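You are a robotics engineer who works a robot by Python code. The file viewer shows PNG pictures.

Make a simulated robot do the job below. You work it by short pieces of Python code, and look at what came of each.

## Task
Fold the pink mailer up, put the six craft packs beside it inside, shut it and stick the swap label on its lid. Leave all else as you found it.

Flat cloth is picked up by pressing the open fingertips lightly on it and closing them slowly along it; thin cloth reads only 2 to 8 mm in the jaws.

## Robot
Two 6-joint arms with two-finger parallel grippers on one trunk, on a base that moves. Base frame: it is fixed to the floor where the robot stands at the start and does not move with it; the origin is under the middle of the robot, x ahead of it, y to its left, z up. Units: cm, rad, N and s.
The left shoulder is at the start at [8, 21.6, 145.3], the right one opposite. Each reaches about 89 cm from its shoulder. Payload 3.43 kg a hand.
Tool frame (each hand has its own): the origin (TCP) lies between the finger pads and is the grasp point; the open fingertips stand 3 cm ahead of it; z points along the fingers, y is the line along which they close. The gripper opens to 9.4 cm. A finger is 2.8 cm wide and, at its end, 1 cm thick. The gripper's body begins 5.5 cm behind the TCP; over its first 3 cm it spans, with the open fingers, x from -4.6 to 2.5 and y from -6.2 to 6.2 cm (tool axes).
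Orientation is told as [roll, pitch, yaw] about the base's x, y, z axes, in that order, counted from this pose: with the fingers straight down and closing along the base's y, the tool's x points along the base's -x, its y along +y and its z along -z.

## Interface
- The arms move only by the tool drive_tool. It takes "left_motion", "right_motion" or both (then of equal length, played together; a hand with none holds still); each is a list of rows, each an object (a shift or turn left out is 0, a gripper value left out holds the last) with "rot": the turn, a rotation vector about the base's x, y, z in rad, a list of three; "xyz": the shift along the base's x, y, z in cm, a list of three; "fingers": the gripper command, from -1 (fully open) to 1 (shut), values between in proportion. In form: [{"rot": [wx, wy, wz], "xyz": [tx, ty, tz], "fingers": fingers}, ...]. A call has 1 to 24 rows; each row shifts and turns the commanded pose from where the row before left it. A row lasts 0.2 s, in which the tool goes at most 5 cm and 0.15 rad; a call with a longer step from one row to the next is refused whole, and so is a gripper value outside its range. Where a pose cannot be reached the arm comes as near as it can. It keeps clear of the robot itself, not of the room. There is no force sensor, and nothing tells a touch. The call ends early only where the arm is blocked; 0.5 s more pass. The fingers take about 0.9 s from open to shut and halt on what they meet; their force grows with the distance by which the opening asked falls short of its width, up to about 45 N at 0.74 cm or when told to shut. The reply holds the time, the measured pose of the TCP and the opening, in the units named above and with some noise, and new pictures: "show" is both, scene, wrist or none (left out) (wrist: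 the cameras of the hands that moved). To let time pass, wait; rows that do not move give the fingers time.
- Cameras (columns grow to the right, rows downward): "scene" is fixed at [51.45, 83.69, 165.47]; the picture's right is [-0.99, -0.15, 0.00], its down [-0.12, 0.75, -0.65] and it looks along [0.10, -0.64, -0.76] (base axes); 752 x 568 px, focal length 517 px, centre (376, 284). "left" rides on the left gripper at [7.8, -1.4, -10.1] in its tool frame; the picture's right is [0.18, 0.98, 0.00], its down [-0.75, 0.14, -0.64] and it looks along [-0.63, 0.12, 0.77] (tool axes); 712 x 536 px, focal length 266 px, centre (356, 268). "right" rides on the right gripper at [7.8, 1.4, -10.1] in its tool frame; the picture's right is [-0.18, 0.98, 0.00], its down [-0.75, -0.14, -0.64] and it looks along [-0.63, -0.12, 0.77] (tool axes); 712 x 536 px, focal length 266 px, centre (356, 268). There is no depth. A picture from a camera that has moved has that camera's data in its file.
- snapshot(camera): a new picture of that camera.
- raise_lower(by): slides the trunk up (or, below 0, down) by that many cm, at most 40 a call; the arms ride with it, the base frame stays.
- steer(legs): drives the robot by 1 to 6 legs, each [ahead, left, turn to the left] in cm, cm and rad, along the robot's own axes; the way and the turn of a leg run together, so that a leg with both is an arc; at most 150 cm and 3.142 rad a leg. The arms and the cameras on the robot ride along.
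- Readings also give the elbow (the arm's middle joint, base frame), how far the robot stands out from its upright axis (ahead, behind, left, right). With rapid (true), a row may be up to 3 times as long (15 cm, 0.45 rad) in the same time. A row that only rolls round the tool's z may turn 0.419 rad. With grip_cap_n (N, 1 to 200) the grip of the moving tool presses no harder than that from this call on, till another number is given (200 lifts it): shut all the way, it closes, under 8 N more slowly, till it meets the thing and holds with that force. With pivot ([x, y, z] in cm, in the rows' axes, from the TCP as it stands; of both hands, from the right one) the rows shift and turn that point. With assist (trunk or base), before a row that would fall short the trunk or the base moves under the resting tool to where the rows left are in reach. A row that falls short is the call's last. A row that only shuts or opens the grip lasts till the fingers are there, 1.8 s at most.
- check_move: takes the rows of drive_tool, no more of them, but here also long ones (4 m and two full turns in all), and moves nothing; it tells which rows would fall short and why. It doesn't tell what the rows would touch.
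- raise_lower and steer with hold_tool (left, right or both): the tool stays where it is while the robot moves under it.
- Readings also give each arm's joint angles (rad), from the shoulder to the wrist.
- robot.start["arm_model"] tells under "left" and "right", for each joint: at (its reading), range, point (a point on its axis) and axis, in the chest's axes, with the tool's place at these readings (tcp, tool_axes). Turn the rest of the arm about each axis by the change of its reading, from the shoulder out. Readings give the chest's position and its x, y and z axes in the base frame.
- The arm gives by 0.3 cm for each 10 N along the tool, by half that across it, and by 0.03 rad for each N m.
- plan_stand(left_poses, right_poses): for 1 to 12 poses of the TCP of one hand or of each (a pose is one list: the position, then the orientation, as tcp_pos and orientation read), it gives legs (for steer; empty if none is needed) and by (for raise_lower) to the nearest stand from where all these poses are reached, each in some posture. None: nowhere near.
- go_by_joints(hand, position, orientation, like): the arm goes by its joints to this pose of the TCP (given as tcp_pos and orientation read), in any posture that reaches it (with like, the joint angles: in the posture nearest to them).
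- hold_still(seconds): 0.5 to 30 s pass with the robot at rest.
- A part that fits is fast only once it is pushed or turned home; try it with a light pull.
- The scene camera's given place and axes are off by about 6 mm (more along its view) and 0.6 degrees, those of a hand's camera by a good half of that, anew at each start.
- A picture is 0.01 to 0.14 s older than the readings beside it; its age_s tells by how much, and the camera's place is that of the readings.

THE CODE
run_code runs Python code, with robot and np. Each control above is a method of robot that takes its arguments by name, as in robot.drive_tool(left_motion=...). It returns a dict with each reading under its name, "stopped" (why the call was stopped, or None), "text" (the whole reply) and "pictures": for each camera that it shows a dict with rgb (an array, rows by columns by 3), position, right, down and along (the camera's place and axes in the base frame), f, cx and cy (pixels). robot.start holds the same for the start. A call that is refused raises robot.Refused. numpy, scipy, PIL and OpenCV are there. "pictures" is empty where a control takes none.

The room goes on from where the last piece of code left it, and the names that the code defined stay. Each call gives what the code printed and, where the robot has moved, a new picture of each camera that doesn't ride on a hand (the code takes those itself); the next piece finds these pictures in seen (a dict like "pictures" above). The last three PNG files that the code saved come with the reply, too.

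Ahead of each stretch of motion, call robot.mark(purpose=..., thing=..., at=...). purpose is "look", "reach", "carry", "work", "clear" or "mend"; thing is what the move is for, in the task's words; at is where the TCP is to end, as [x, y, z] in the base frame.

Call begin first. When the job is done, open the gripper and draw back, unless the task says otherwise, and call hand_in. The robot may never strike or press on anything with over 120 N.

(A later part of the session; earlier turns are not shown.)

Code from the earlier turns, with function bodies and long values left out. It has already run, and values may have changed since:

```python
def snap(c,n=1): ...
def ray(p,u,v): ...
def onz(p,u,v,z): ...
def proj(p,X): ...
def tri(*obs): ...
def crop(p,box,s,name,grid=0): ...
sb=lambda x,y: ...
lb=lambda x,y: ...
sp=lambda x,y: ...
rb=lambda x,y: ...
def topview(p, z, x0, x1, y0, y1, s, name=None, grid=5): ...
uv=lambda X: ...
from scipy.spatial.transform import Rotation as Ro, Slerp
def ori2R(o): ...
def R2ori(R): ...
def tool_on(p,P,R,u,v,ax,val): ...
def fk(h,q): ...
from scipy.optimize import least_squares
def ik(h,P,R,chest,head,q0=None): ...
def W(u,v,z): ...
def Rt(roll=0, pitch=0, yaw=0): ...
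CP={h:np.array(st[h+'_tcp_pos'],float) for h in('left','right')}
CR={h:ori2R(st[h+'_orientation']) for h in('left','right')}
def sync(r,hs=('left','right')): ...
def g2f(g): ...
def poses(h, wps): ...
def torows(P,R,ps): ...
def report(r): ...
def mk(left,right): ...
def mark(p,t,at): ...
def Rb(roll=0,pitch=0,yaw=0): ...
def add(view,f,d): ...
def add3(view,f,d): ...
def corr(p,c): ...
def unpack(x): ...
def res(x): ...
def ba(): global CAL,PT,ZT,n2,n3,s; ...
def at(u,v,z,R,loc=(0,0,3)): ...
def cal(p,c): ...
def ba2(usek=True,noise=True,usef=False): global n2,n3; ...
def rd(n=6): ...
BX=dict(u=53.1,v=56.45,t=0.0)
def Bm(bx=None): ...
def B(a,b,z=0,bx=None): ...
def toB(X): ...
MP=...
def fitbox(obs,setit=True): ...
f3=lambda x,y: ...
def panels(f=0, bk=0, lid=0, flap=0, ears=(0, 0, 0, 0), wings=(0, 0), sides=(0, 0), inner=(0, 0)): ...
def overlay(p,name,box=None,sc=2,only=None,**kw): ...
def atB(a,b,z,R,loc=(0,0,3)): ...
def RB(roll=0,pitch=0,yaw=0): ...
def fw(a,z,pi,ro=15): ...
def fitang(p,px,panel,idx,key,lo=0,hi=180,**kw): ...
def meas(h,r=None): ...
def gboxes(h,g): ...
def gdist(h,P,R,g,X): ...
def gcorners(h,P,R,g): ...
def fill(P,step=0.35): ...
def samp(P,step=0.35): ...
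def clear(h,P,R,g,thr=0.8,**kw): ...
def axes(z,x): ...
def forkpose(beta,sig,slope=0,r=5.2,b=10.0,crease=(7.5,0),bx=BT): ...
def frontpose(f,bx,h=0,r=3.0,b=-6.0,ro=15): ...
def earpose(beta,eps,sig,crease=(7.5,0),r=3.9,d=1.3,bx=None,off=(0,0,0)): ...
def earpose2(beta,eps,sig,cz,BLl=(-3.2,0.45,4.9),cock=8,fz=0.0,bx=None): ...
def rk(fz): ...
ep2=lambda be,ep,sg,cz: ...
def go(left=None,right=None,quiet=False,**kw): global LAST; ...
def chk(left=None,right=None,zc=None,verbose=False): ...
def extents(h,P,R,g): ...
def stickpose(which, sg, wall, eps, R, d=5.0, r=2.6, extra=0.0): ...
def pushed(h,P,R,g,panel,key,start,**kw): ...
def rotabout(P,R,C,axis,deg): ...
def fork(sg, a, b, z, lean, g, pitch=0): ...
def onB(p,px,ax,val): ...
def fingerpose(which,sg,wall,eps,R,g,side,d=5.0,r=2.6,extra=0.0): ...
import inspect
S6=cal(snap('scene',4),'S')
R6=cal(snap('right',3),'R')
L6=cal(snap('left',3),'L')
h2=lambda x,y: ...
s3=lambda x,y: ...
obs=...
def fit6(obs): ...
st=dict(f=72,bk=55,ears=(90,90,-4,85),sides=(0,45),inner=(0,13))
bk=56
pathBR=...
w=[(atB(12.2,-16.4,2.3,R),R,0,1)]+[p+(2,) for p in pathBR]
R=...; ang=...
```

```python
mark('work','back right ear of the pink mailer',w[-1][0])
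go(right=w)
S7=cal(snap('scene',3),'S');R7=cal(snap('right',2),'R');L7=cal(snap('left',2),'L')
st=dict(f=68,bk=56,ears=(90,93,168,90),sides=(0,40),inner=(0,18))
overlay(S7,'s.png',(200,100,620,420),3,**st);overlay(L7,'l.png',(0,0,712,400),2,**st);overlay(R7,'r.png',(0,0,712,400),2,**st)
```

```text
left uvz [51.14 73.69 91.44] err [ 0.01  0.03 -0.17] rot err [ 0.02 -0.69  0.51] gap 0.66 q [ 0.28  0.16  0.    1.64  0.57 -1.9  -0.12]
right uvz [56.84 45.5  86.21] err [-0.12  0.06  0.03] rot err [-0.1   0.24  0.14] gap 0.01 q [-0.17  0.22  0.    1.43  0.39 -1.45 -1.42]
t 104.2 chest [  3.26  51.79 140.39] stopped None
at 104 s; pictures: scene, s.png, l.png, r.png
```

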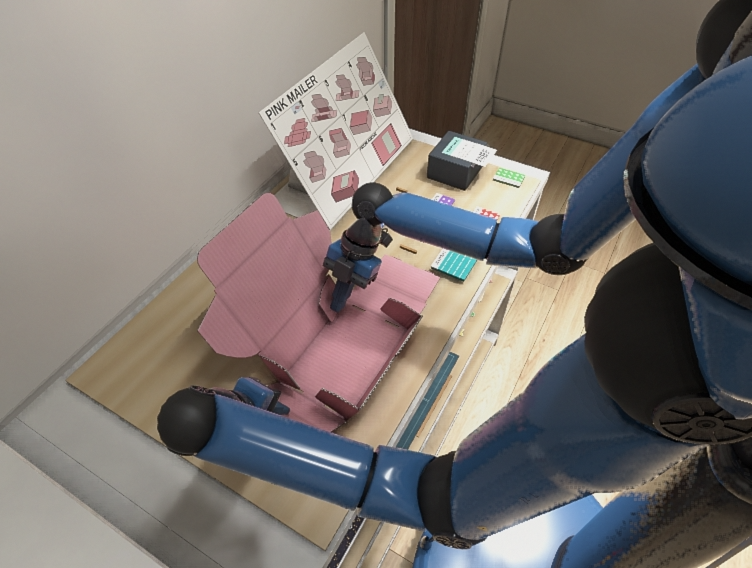

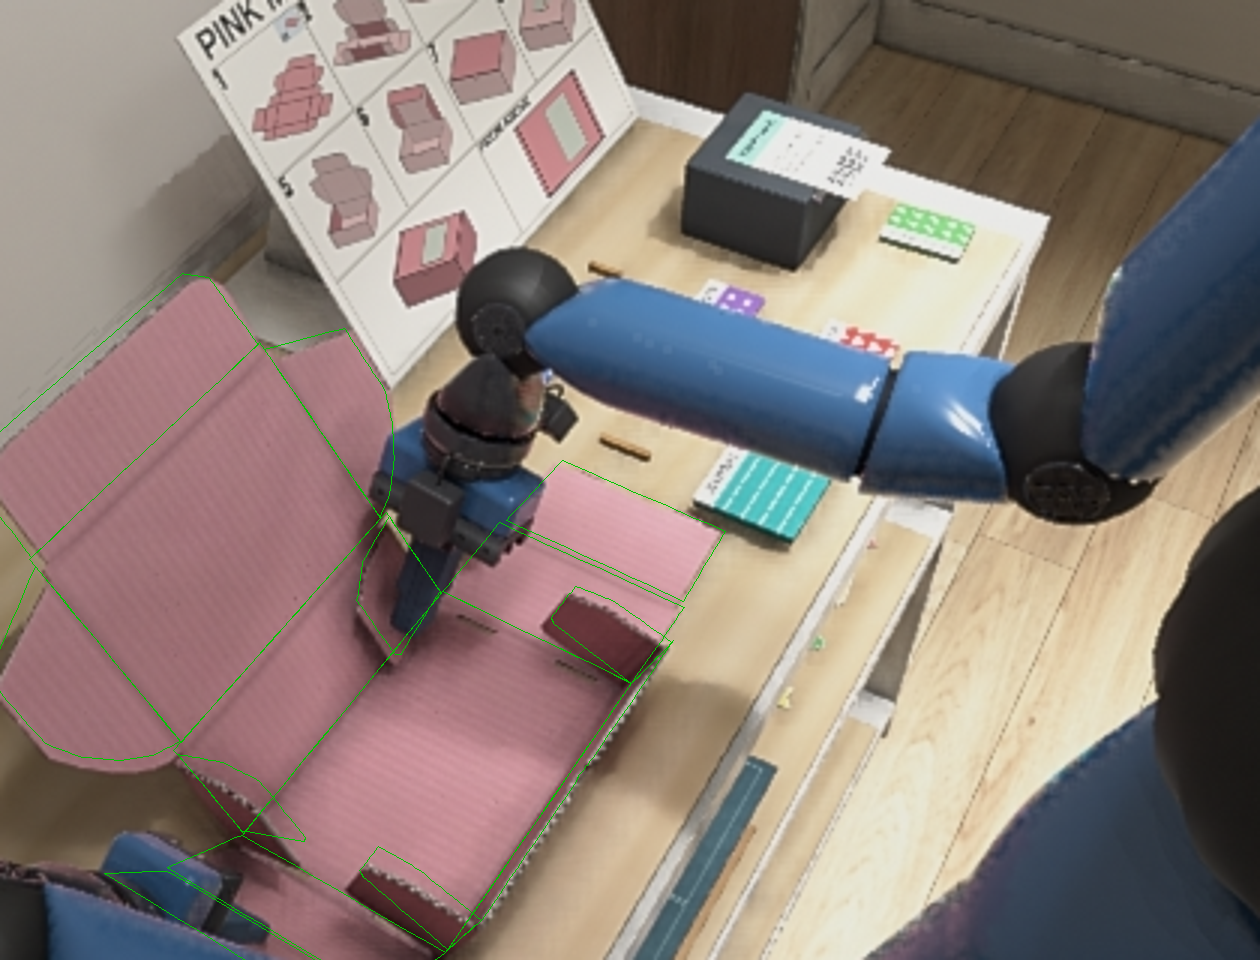

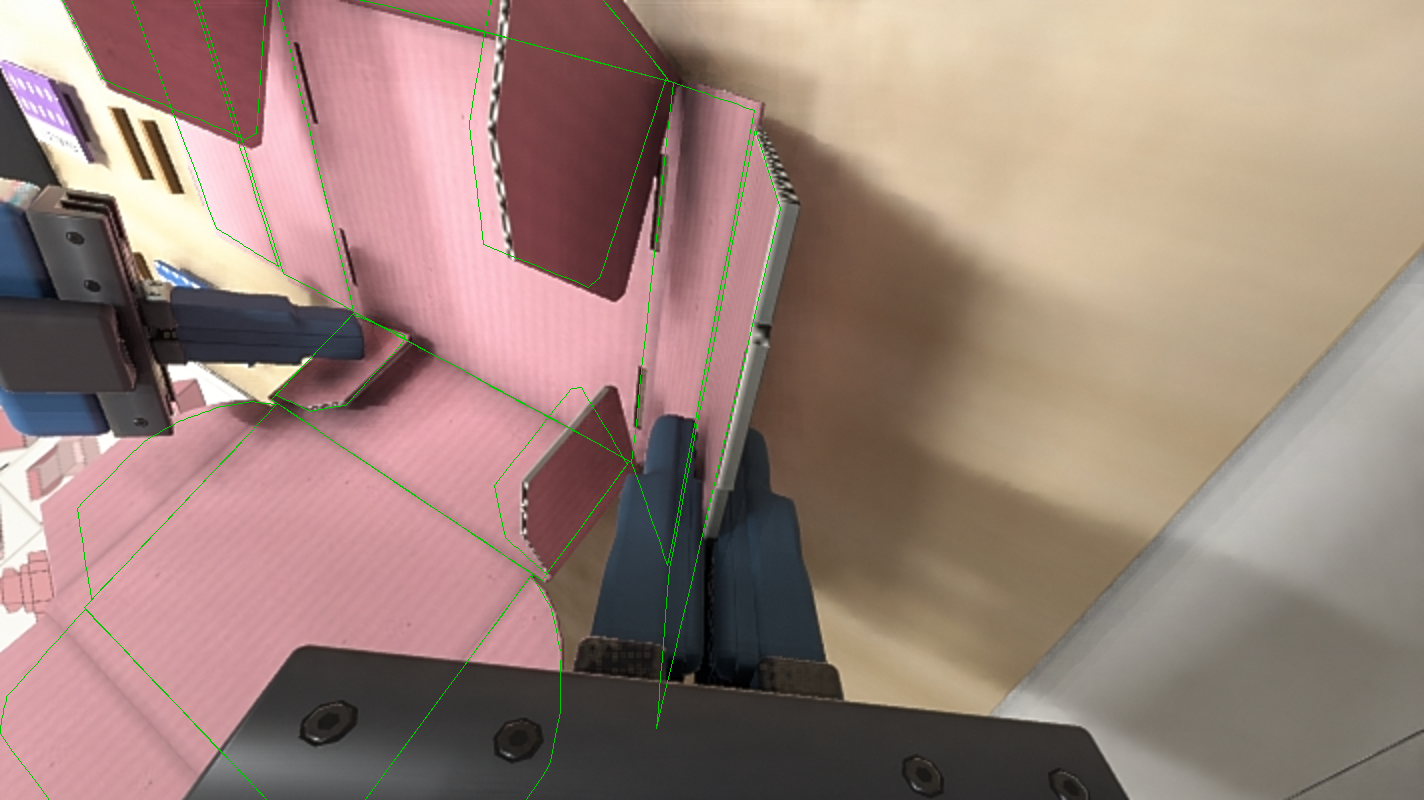

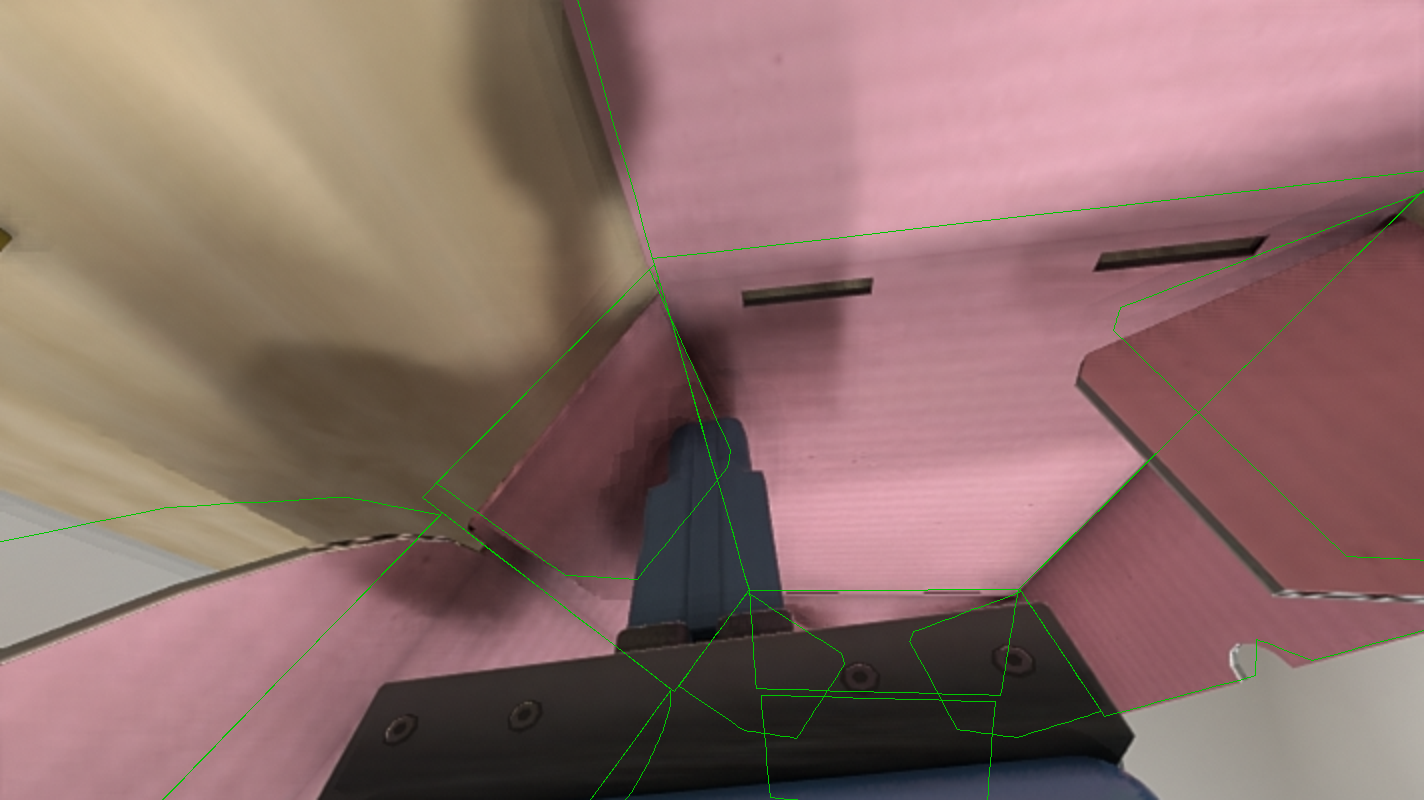

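```python
obs=[(L7,'slLB',h2(640,397)),(L7,'slRF',h2(306,83)),(L7,'slRB',h2(348,257)),(R7,'slRB',h2(807,292)),(R7,'slRF',h2(1181,253)),(S7,'slRB',s3(477,624)),(S7,'slRF',s3(577,670))]
fit6(obs);fitbox(obs)
print('bk',fitang(R7,h2(484,549),'lid',0,lambda a:dict(bk=a)))
print('ear',fitang(L7,h2(346,406),'eBR',3,lambda a:dict(ears=(90,90,a,90)),bk=56),fitang(L7,h2(412,340),'eBR',2,lambda a:dict(ears=(90,90,a,90)),bk=56))
R=RB(0,0,90)
for w_,g in((56,8.5),(70,6),(80,3.8),(90,1.6)):
    wr=np.radians(w_);aQ=7.5+5.73*np.cos(wr)-6.19*np.sin(wr);zQ=5.73*np.sin(wr)+6.19*np.cos(wr)
    P=atB(0,-11.05,zQ,R);print(w_,round(aQ,2),round(zQ,2),clear('right',P,R,g,1.5,f=max(w_,68),bk=w_,ears=(90,)*4))
```

```text
d(a,b,z), rot(a,b,z) [-0.02  0.63  0.15 -0.16  0.17  0.63] res [ 0.1  0.3  0.4  0.9  0.4  0.5  0.2  0.1  0.9 -0.  -0.4 -0.4 -0.5 -0.1]
box [50.65 53.86 -0.81] res [ 1.5  0.2  2.8  0.6  2.1 -0.   1.4 -1.1 -0.3 -1.2 -0.3  0.4 -0.5  0.9]
bk (np.float64(2.0743805754852365), np.float64(62.0))
ear (np.float64(0.7611628263545226), np.float64(164.0)) (np.float64(2.1249210297176155), np.float64(166.0))
56 5.57 8.21 ['eFR-f+1 0.4', 'eBR-f-1 -0.1']
70 3.64 7.5 ['eFR-f+1 -0.0', 'eBR-f-1 -0.0']
80 2.4 6.72 ['eFR-f+1 -0.1', 'eBR-f-1 -0.0']
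90 1.31 5.73 ['eFR-f+1 -0.1', 'eFR-f-1 1.5', 'eBR-f+1 1.5', 'eBR-f-1 -0.1']
at 104 s; pictures: none, as the robot has not moved
```

```python
bk=57
w=[stickpose('B',-1,bk,eps,RB(ro,pi,90),d,r,ex)+(0,n) for (eps,ro,pi,d,r,ex,n) in [(145,25,-7,5,2.0,0,2),(120,24,-5,5,2.6,0,1),(95,20,-3,5,3.6,0,1),(76,14,-1,5,5.0,0.2,1)]]
R=RB(7,0,90);w.append((atB(3.6,-13.6,9.0,R),R,5,1))
R=RB(0,0,90);w.append((atB(0.9,-11.3,9.7,R),R,8.5,2))
for P,R,g in poses('right',w): print(toB(P+R@[0,0,3]).round(1),g,clear('right',P,R,g,0.6,f=68,bk=bk,ears=(90,90,85,90),sides=(0,40)))
if chk(right=w):
    mark('reach','right ears of the pink mailer',w[-1][0])
    go(right=w)
    S8=cal(snap('scene',3),'S');R8=cal(snap('right',2),'R');L8=cal(snap('left',2),'L')
    st=dict(f=68,bk=57,ears=(90,92,85,87),sides=(0,44),inner=(0,14))
    overlay(S8,'s.png',(200,100,620,420),3,**st);overlay(L8,'l.png',(0,0,712,400),2,**st);overlay(R8,'r.png',(0,0,712,400),2,**st)
```

```text
[ 6.1 -7.4  3.1] 0 ['eBR-f+1 0.3', 'eBR-f-1 0.3']
[ 5.4 -7.6  3.7] 0 ['eBR-f+1 0.4', 'eBR-f-1 0.4']
[ 4.7 -9.8  4.9] 0 ['eBR-f+1 -0.4', 'eBR-f-1 -0.6']
[  5.2 -12.1   5.8] 0 ['eBR-f+1 -0.4', 'eBR-f-1 -0.4']
[  6.5 -14.1   6.6] 0 []
[  3.6 -13.6   9. ] 5 []
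[  2.3 -12.4   9.3] 8.5 []
[  0.9 -11.3   9.7] 8.5 []
right 8 rows; max err 0.0 at 6 qmin [-0.3   0.19  0.    1.47  0.   -1.96 -1.43] qmax [-0.08  0.29  0.    1.74  0.41 -1.48 -1.26] maxstep 0.15
every row is in reach
left uvz [51.12 73.67 91.51] err [-0.    0.01 -0.1 ] rot err [ 0.02 -0.69  0.34] gap 0.66 q [ 0.28  0.16  0.    1.64  0.57 -1.91 -0.13]
right uvz [51.37 42.44 93.76] err [-0.01 -0.11 -0.02] rot err [-0.35 -0.11 -0.12] gap 8.47 q [-0.3   0.21  0.    1.75 -0.01 -1.96 -1.26]
t 106.3 chest [  3.3   51.81 140.39] stopped None
at 106 s; pictures: scene, s.png, l.png, r.png
```

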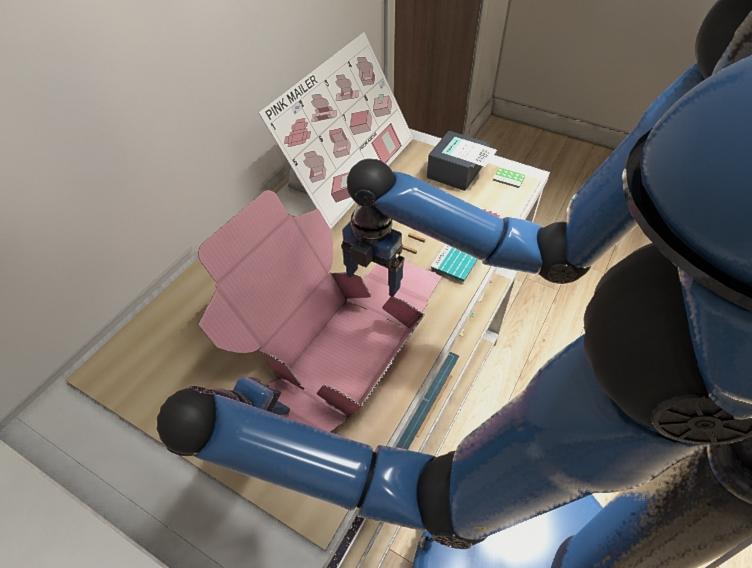

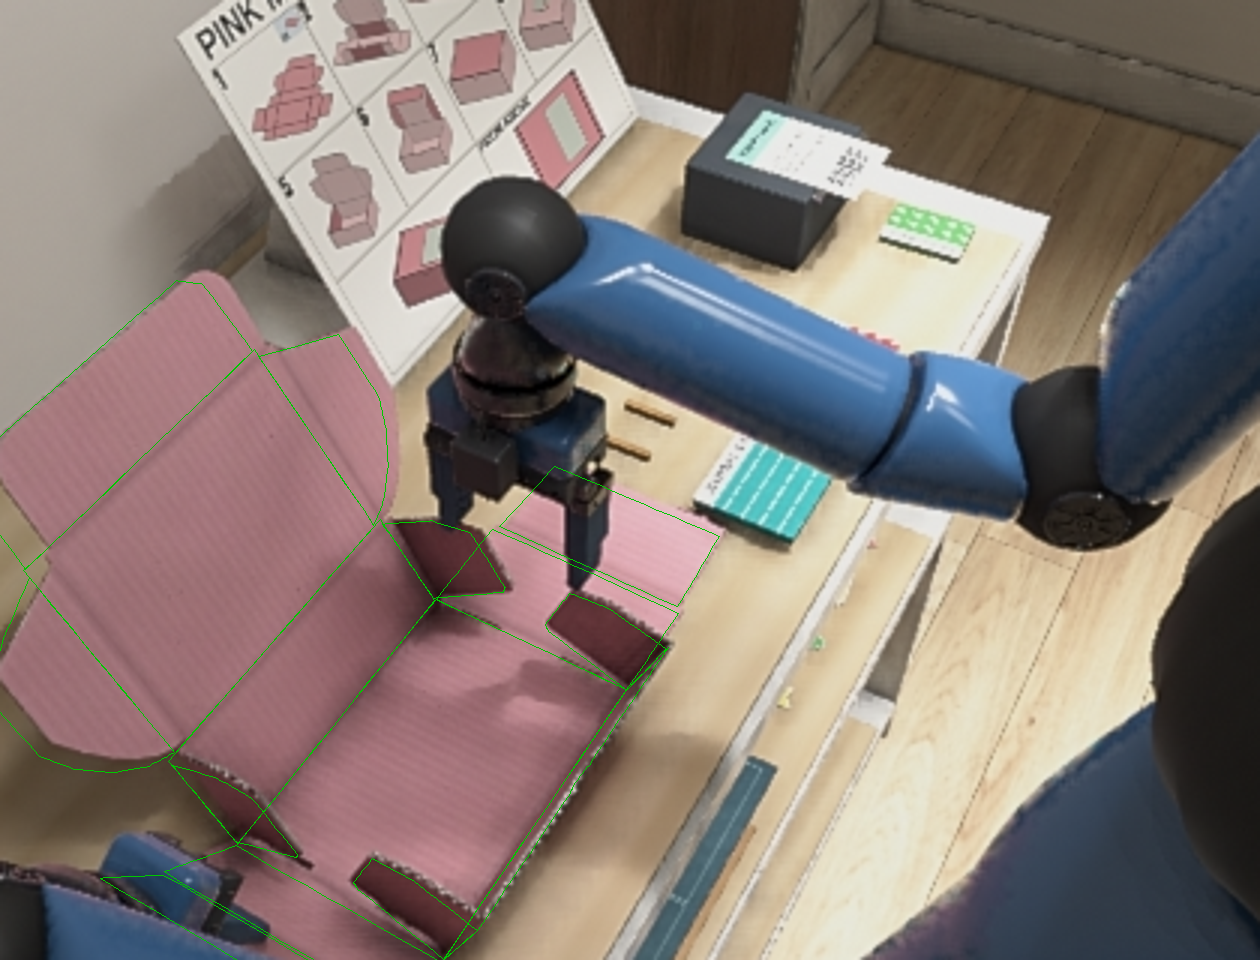

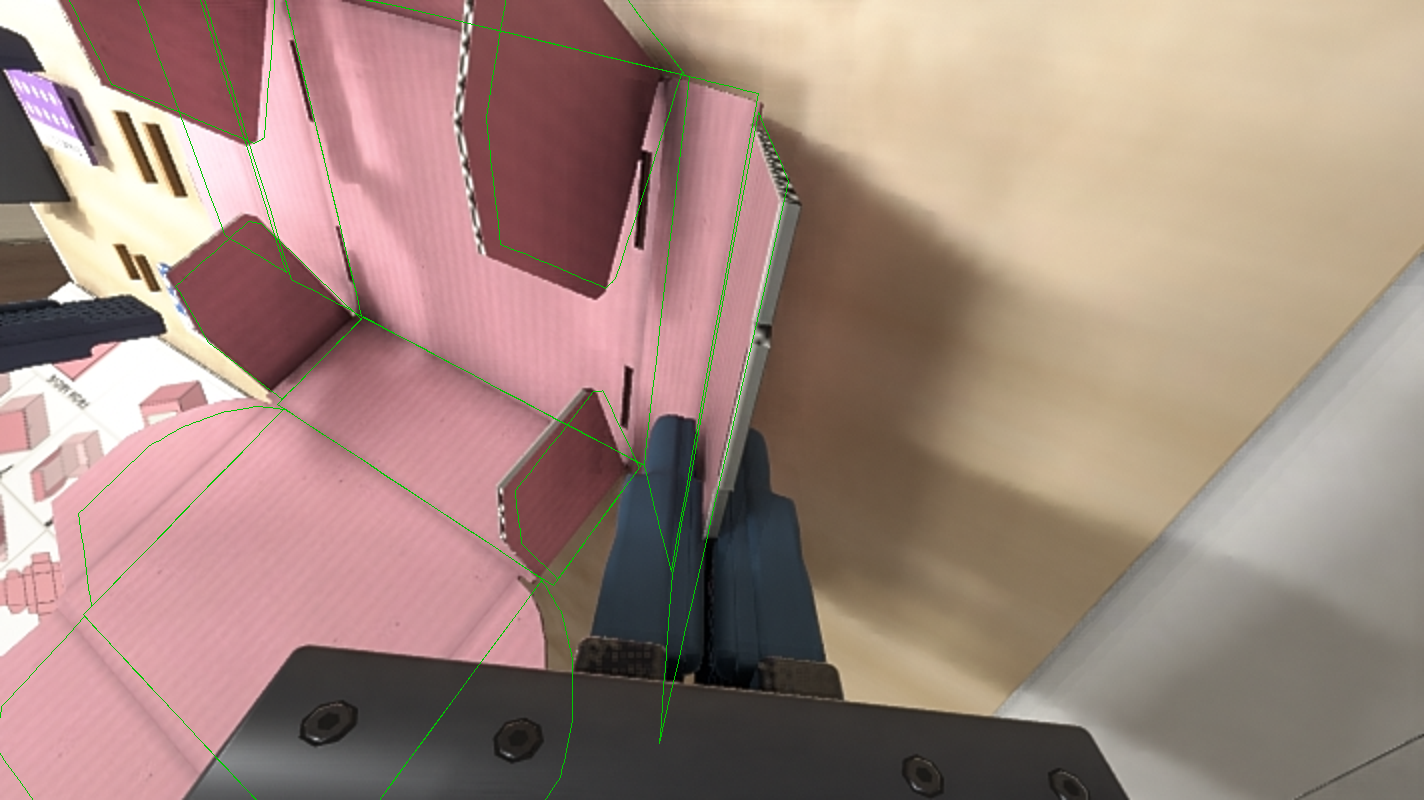

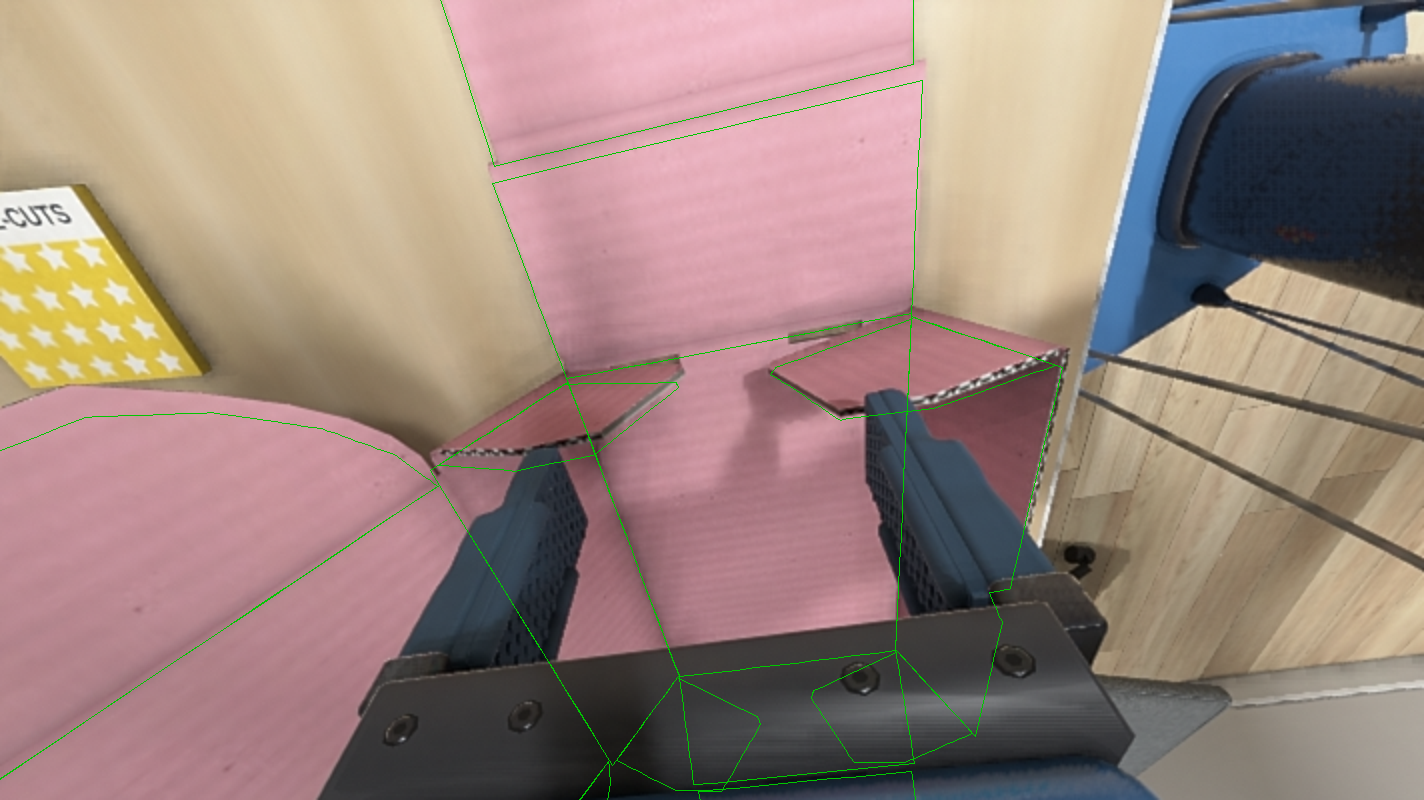

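```python
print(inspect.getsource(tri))
def tb(*o):
    r=tri(list(o)) if len(inspect.signature(tri).parameters)==1 and list(inspect.signature(tri).parameters.values())[0].kind!=2 else tri(*o)
    return r
for n,o in dict(bC2=[(R8,h2(601,435)),(L8,h2(165,268)),(S8,s3(476,530))],bBot=[(R8,h2(683,372)),(L8,h2(247,214)),(S8,s3(513,589))],fC2=[(R8,h2(841,413)),(L8,h2(100,82)),(S8,s3(577,590))],fBot=[(R8,h2(770,371)),(L8,h2(247,143)),(S8,s3(547,623))]).items():
    r=tb(*o);X=r[0] if isinstance(r,tuple) else r;print(n,toB(X).round(2))
obs=[(L8,'slLB',h2(627,397)),(L8,'slLF',h2(643,200)),(L8,'slRF',h2(302,80)),(L8,'slRB',h2(344,254)),(R8,'slRB',h2(642,365)),(R8,'slRF',h2(825,332)),(R8,'FR',h2(911,310)),(R8,'BR',h2(566,376))]
fit6(obs);fitbox(obs,False)
```

```text
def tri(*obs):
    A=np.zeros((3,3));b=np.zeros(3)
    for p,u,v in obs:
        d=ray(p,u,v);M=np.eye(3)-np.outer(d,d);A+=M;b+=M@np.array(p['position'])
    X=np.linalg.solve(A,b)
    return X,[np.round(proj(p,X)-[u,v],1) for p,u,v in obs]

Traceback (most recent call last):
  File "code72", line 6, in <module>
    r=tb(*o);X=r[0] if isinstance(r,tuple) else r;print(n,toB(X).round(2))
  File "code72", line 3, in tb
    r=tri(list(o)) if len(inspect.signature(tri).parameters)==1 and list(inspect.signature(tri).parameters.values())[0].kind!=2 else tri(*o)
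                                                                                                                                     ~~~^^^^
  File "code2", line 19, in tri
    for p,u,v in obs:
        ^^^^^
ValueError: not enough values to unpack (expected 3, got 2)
at 106 s; pictures: none, as the robot has not moved
```

```python
def tb(*o):
    X,res=tri(*[(p,*a) for p,a in o]);return toB(X).round(2),res
for n,o in dict(bC2=[(R8,h2(601,435)),(L8,h2(165,268)),(S8,s3(476,530))],bBot=[(R8,h2(683,372)),(L8,h2(247,214)),(S8,s3(513,589))],fC2=[(R8,h2(841,413)),(L8,h2(100,82)),(S8,s3(577,590))],fBot=[(R8,h2(770,371)),(L8,h2(247,143)),(S8,s3(547,623))]).items():
    print(n,*tb(*o))
obs=[(L8,'slLB',h2(627,397)),(L8,'slLF',h2(643,200)),(L8,'slRF',h2(302,80)),(L8,'slRB',h2(344,254)),(R8,'slRB',h2(642,365)),(R8,'slRF',h2(825,332)),(R8,'FR',h2(911,310)),(R8,'BR',h2(566,376))]
fit6(obs);fitbox(obs,False)
```

```text
bC2 [  4.24 -12.19   8.15] [array([0.1, 0.8]), array([1.4, 2.6]), array([1.3, 0.2])]
bBot [  1.8  -12.06   3.95] [array([0.6, 0.2]), array([ 0.6, -0.6]), array([-0.3, -0.5])]
fC2 [ -3.24 -11.41   7.75] [array([ 1.7, -0.7]), array([ 0.4, -1.7]), array([-1. , -0.6])]
fBot [ -1.35 -11.21   3.29] [array([0.5, 0.3]), array([ 0.8, -0.4]), array([-0.2, -0.5])]
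d(a,b,z), rot(a,b,z) [ 0.02 -0.44  0.39  1.13  0.03 -0.14] res [-0.1  0.1  0.2 -0.1  0.1  0.7  0.3  0.4  1.4  1.2  0.1  0.8  1.8 -1.5 -1.9 -1.2]
box [50.69 53.39 -1.15] res [ 3.5 -1.3  4.8  0.6  1.9  0.8  1.5  0.1  1.5 -0.2 -0.2 -0.3  1.2 -2.4 -1.7 -2.7]
at 106 s; pictures: none, as the robot has not moved
```

```python
R=RB(0,0,90);bb=-11.55
def aM(w_): return 7.5+6.0*np.cos(np.radians(w_))-5.65*np.sin(np.radians(w_))
def zM(w_): return 6.0*np.sin(np.radians(w_))+5.65*np.cos(np.radians(w_))
w=[(atB(0.5,bb,8.4,R),R,8.5,2)]
ws=[(62,67),(65,67),(68,68),(71,71),(74,74),(77,77),(80,80),(83,83),(86,86)]
gs=[aM(x)+aM(y)-1.8 for x,y in ws]
for i,(x,y) in enumerate(ws):
    w.append((atB((aM(x)-aM(y))/2,bb,zM(x)+0.05,R),R,gs[min(i+1,len(ws)-1)],1))
print([round(g,2) for g in gs])
if chk(right=w):
    mark('work','front and back walls of the pink mailer',w[-1][0])
    go(right=w)
    S9=cal(snap('scene',3),'S');R9=cal(snap('right',2),'R');L9=cal(snap('left',2),'L')
    BX.update(u=50.69,v=53.45,t=-1.0)
    st=dict(f=86,bk=86,ears=(90,92,85,87),sides=(0,42),inner=(0,16))
    overlay(S9,'s.png',(200,100,620,420),3,**st);overlay(L9,'l.png',(0,0,712,400),2,**st);overlay(R9,'r.png',(0,0,712,400),2,**st)
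```

```text
[np.float64(8.17), np.float64(7.76), np.float64(7.22), np.float64(6.42), np.float64(5.65), np.float64(4.89), np.float64(4.16), np.float64(3.45), np.float64(2.76)]
right 11 rows; max err 0.0 at 1 qmin [-0.3   0.17  0.    1.7   0.   -1.94 -1.26] qmax [-0.3   0.2   0.    1.74  0.   -1.87 -1.26] maxstep 0.02
every row is in reach
left uvz [51.02 73.68 91.42] err [-0.1   0.02 -0.19] rot err [-0.1  -1.03  0.28] gap 0.66 q [ 0.28  0.16  0.    1.64  0.57 -1.9  -0.13]
right uvz [50.46 42.37 91.19] err [-0.03  0.05  0.68] rot err [-0.   -0.29 -0.35] gap 2.68 q [-0.3   0.17  0.    1.72 -0.   -1.88 -1.25]
t 108.7 chest [  3.13  51.84 140.4 ] stopped None
at 109 s; pictures: scene, s.png, l.png, r.png
```

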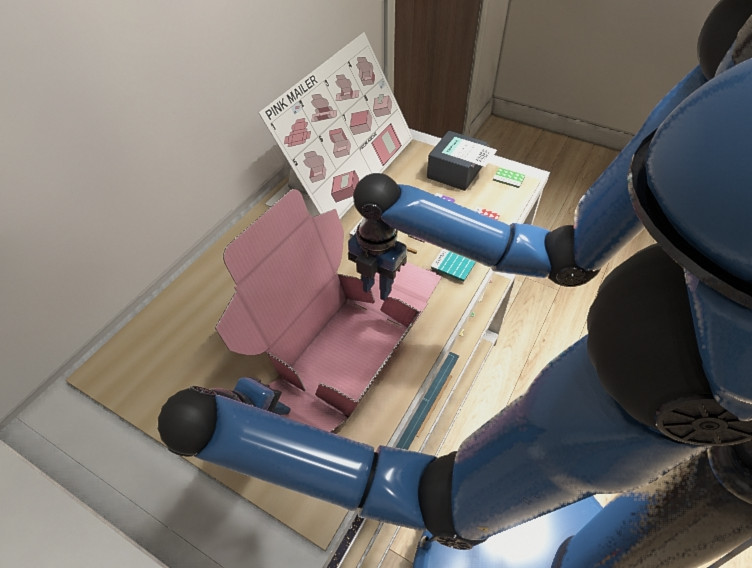

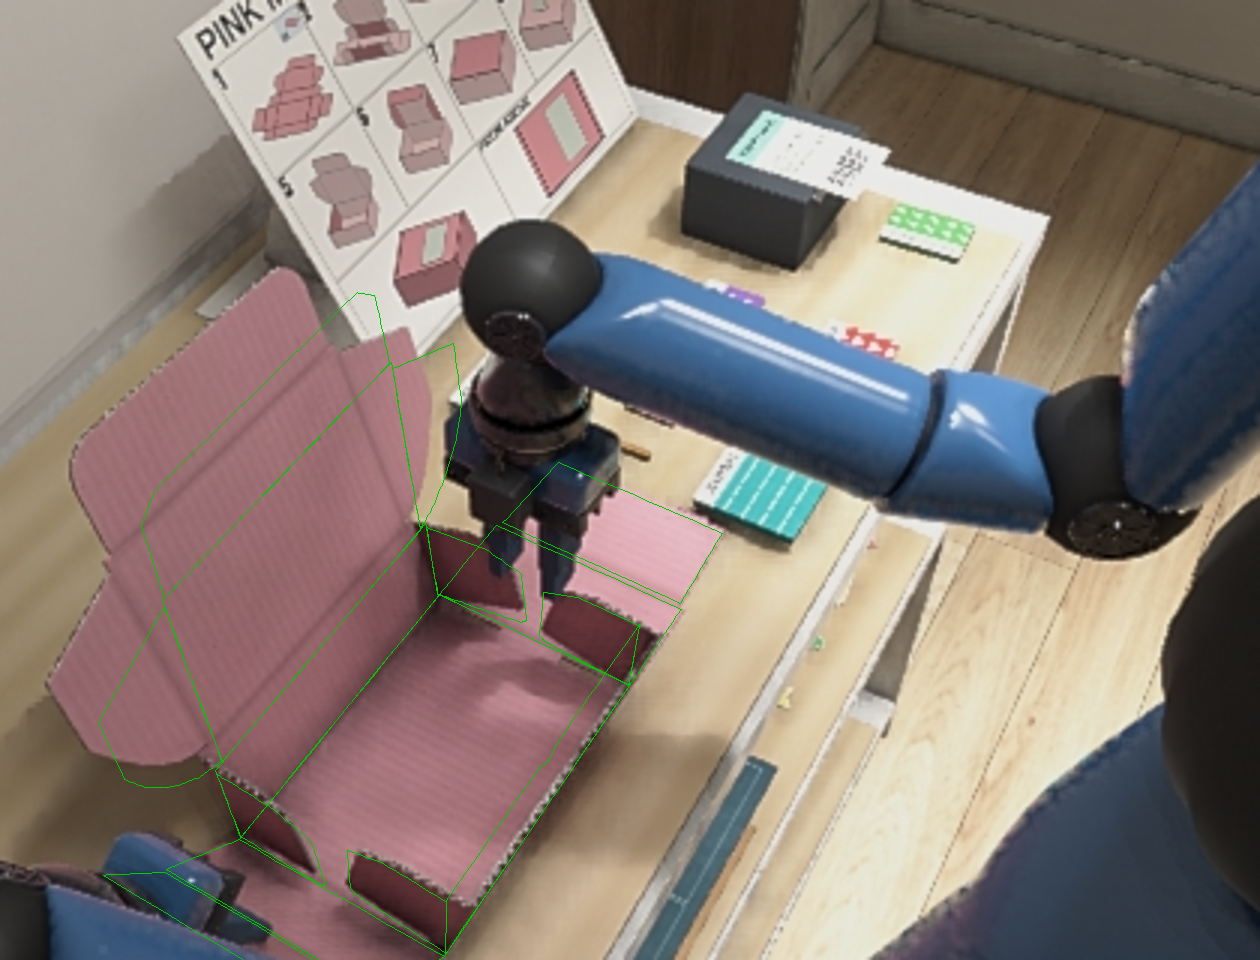

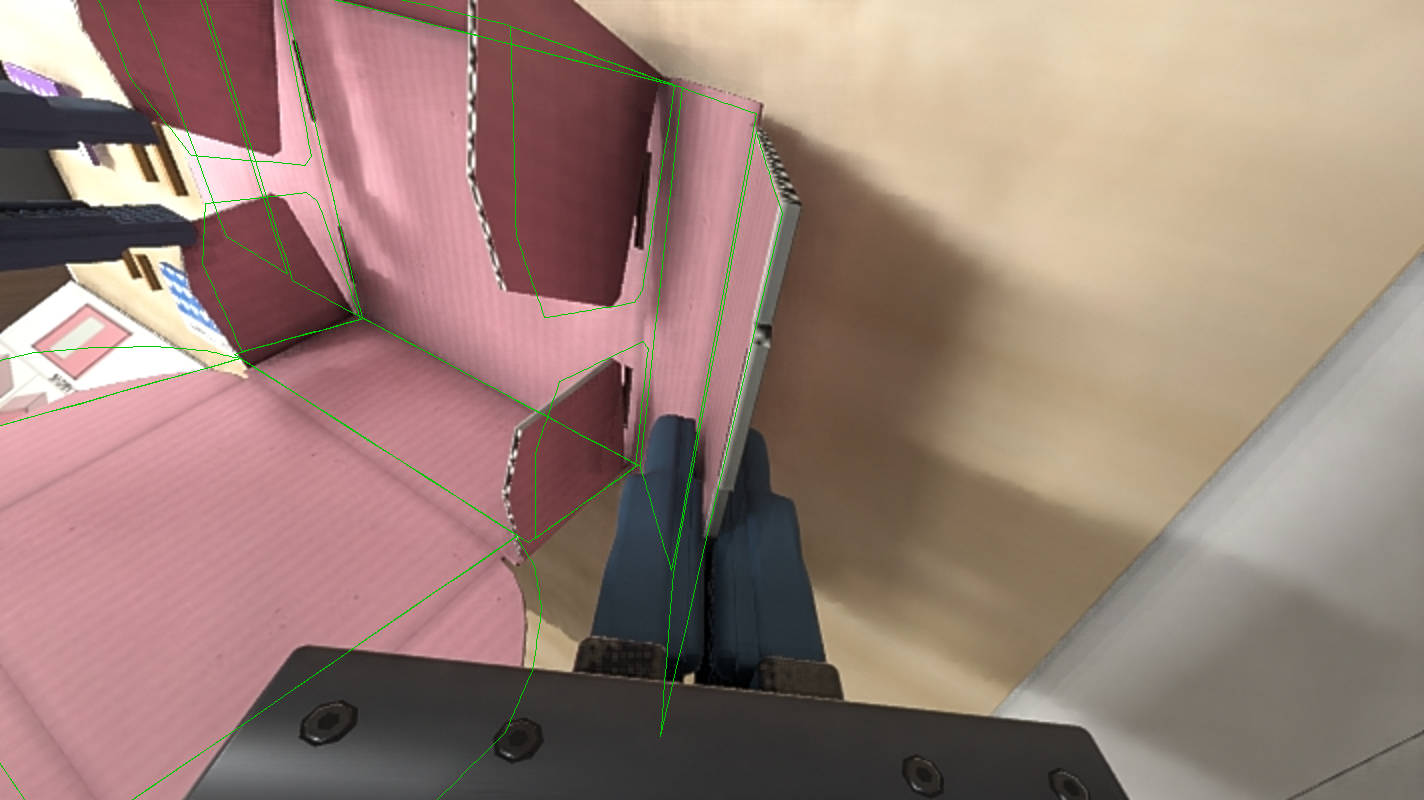

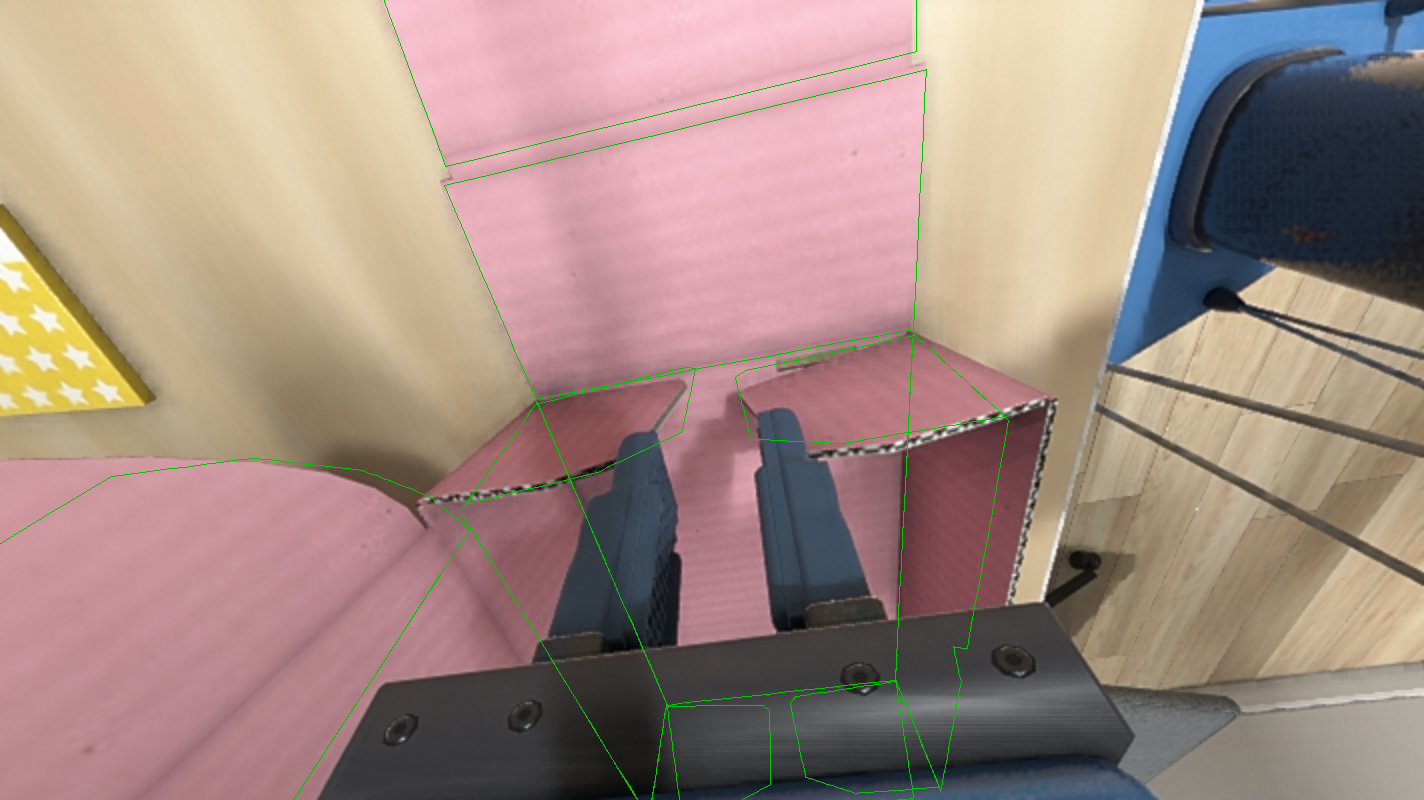

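```python
R9=cal(snap('right',6),'R');L9=cal(snap('left',6),'L');S9=cal(snap('scene',6),'S')
crop(R9,(190,140,550,330),4,'r.png',20);crop(L9,(0,0,240,220),5,'l.png',20);crop(S9,(320,250,440,350),9,'s.png',10)
print('bk',fitang(R9,h2(420,503),'back',1,lambda a:dict(bk=a)),'f',fitang(R9,h2(1056,401),'front',1,lambda a:dict(f=a)))
print(meas('right'))
```

```text
bk (np.float64(5.406243500320854), np.float64(74.0)) f (np.float64(3.637553523966827), np.float64(75.0))
(array([62.29, 21.47, 91.19]), array([[-0.38, -0.93,  0.  ],
       [-0.93,  0.38, -0.  ],
       [-0.  , -0.  , -1.  ]]))
at 109 s; pictures: r.png, l.png, s.png
```

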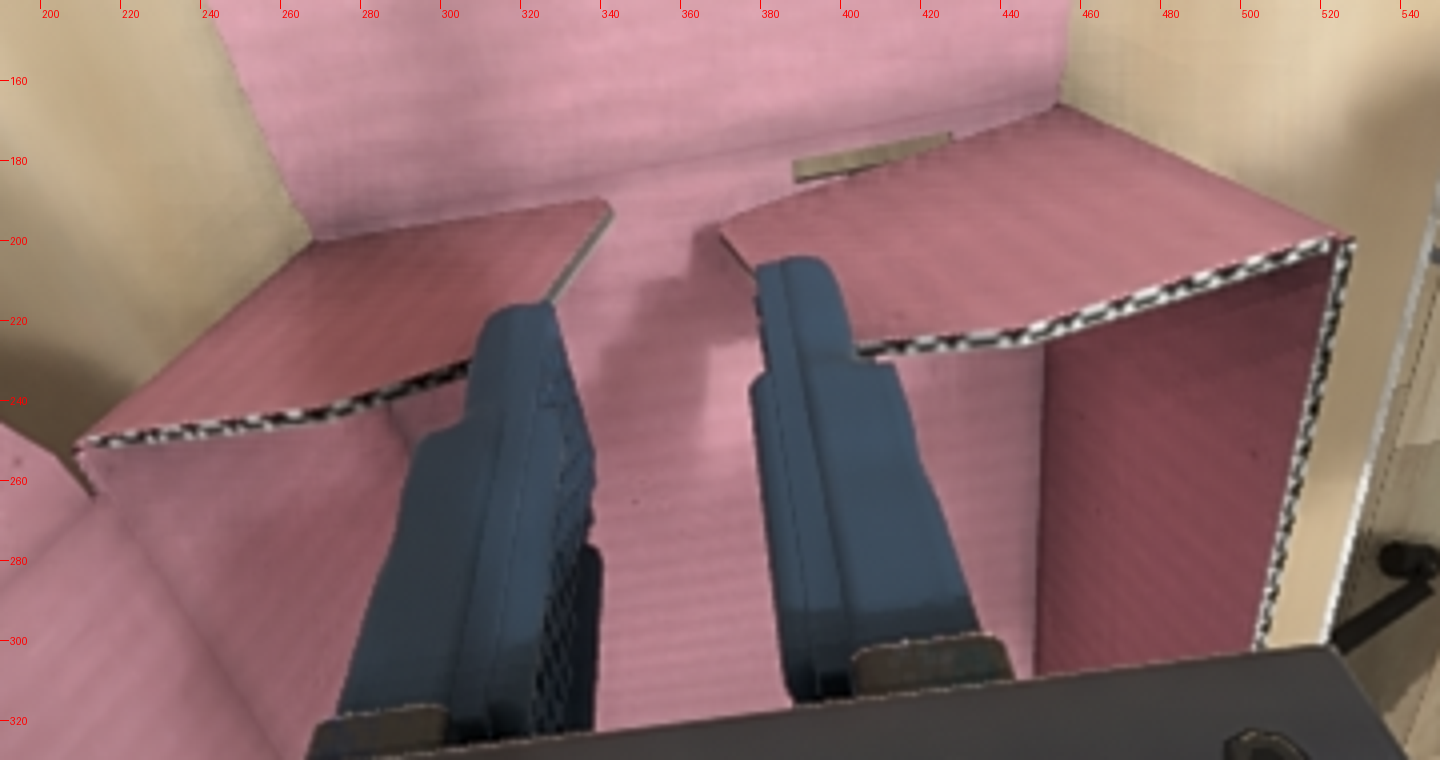

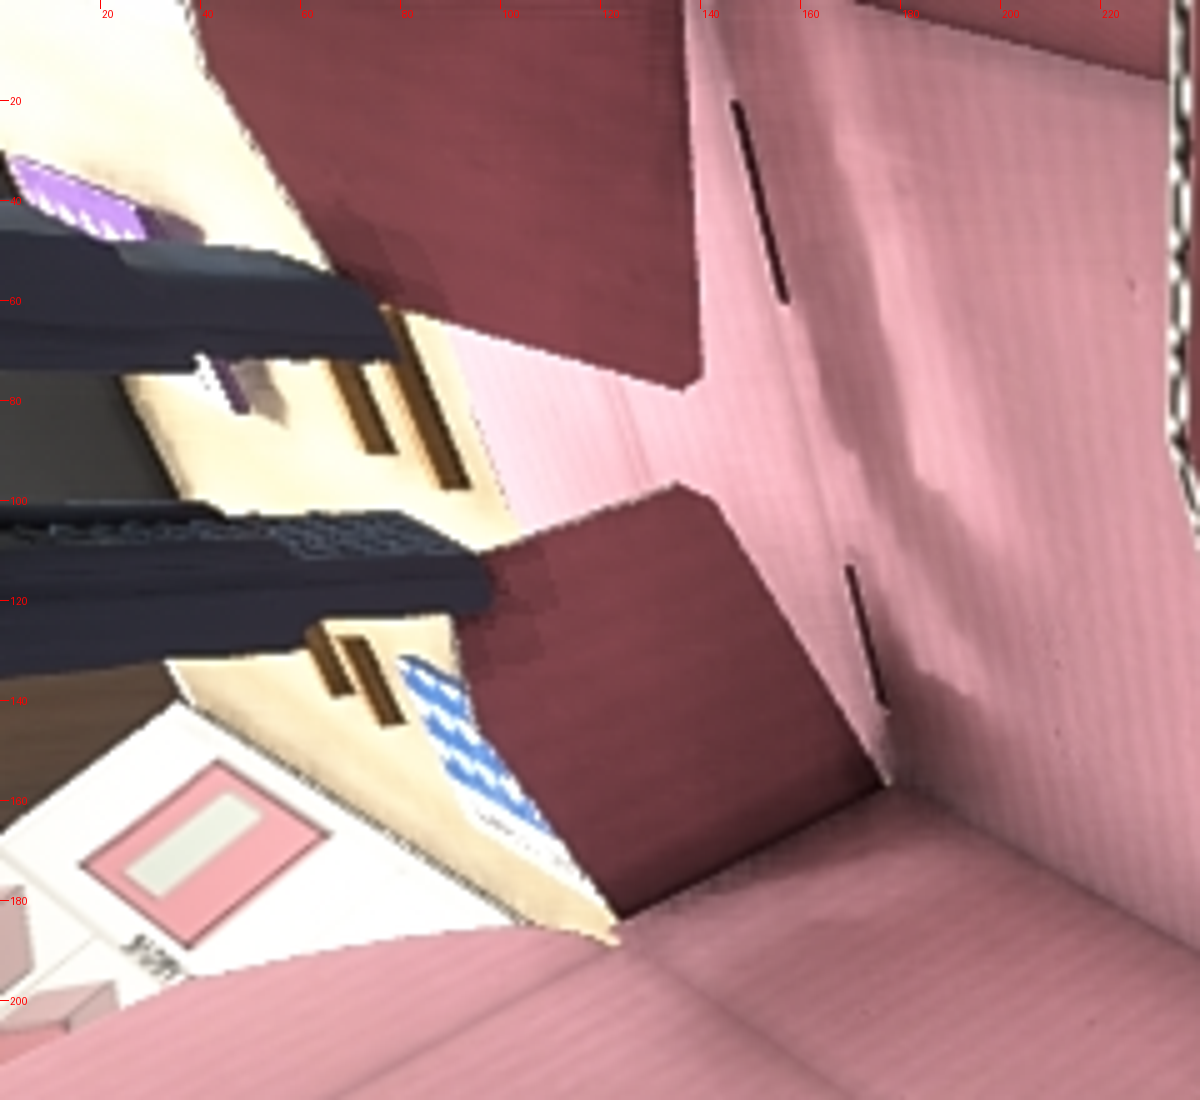

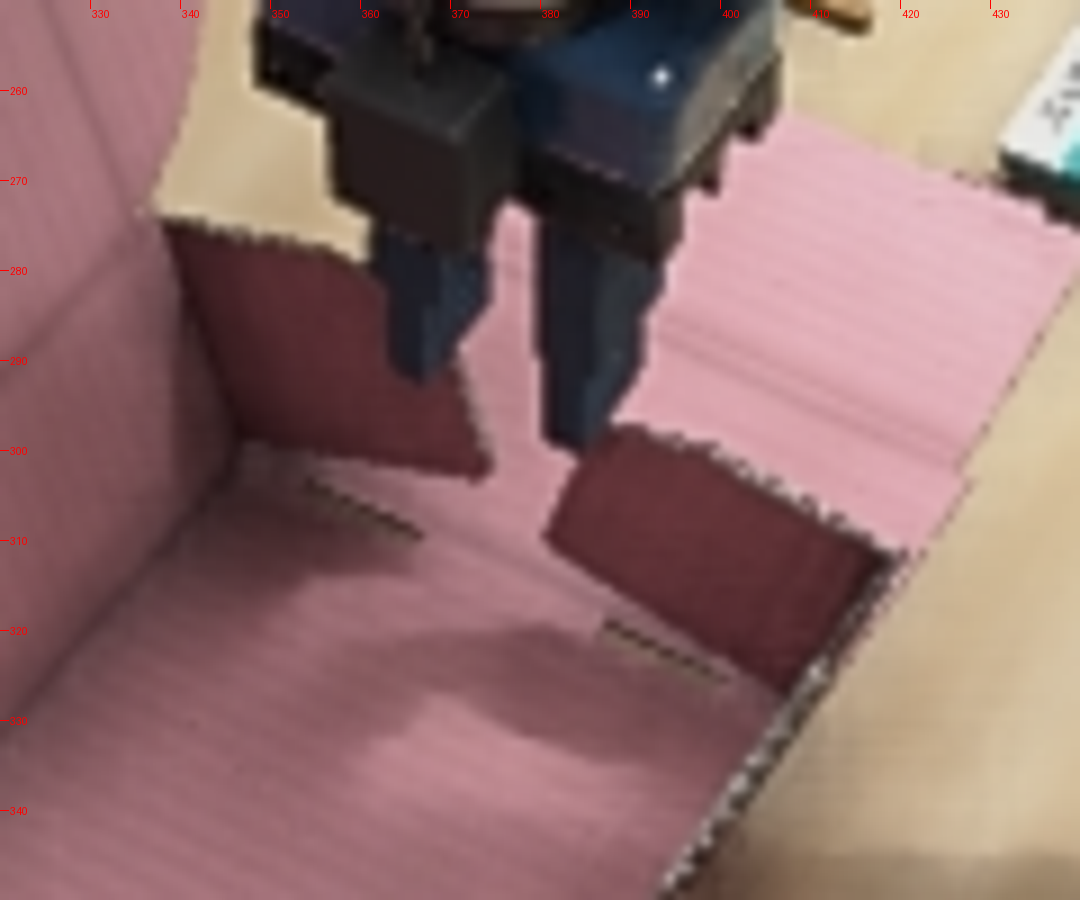

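```python
R=RB(0,0,90);bb=-11.2
aN=lambda w_:7.5+6.15*np.cos(np.radians(w_))-5.4*np.sin(np.radians(w_))
zN=lambda w_:6.15*np.sin(np.radians(w_))+5.4*np.cos(np.radians(w_))
w=[(atB(0.2,bb,8.6,R),R,2.76,2),(atB(0.45,bb,8.7,R),R,9.1,3),(atB(0.45,bb,8.3,R),R,9.1,1)]
ws=[(63,67),(67,67),(71,71),(74,74),(77,77),(80,80),(83,83),(86,86),(88,88)]
gs=[min(9.1,aN(x)+aN(y)-1.0) for x,y in ws]
for i,(x,y) in enumerate(ws):
    w.append((atB((aN(x)-aN(y))/2,bb,zN(x)+0.05,R),R,gs[max(i-1,0)],1))
w.append((atB(0,bb,zN(89),R),R,gs[-1],1))
print([round(g,2) for g in gs])
if chk(right=w):
    mark('mend','front and back walls of the pink mailer',w[-1][0])
    go(right=w)
    S9=cal(snap('scene',3),'S');R9=cal(snap('right',2),'R');L9=cal(snap('left',2),'L')
    st=dict(f=88,bk=88,ears=(90,92,85,87),sides=(0,42),inner=(0,16))
    overlay(S9,'s.png',(200,100,620,420),3,**st);overlay(L9,'l.png',(0,0,712,400),2,**st);overlay(R9,'r.png',(0,0,712,400),2,**st)
```

```text
[9.1, np.float64(8.86), np.float64(7.79), np.float64(7.01), np.float64(6.24), np.float64(5.5), np.float64(4.78), np.float64(4.08), np.float64(3.64)]
right 16 rows; max err 0.0 at 1 qmin [-0.3   0.17  0.    1.69  0.   -1.93 -1.26] qmax [-0.3   0.19  0.    1.74  0.   -1.86 -1.26] maxstep 0.03
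every row is in reach
left uvz [51.04 73.65 91.4 ] err [-0.08 -0.01 -0.21] rot err [-0.1  -0.92  0.28] gap 0.66 q [ 0.28  0.16  0.    1.64  0.57 -1.9  -0.13]
right uvz [50.4  42.23 90.74] err [-0.09 -0.02  0.42] rot err [-0.06 -0.06 -0.16] gap 3.56 q [-0.3   0.17  0.    1.71 -0.   -1.87 -1.25]
t 112.7 chest [  3.15  51.6  140.43] stopped None
at 113 s; pictures: scene, s.png, l.png, r.png
```

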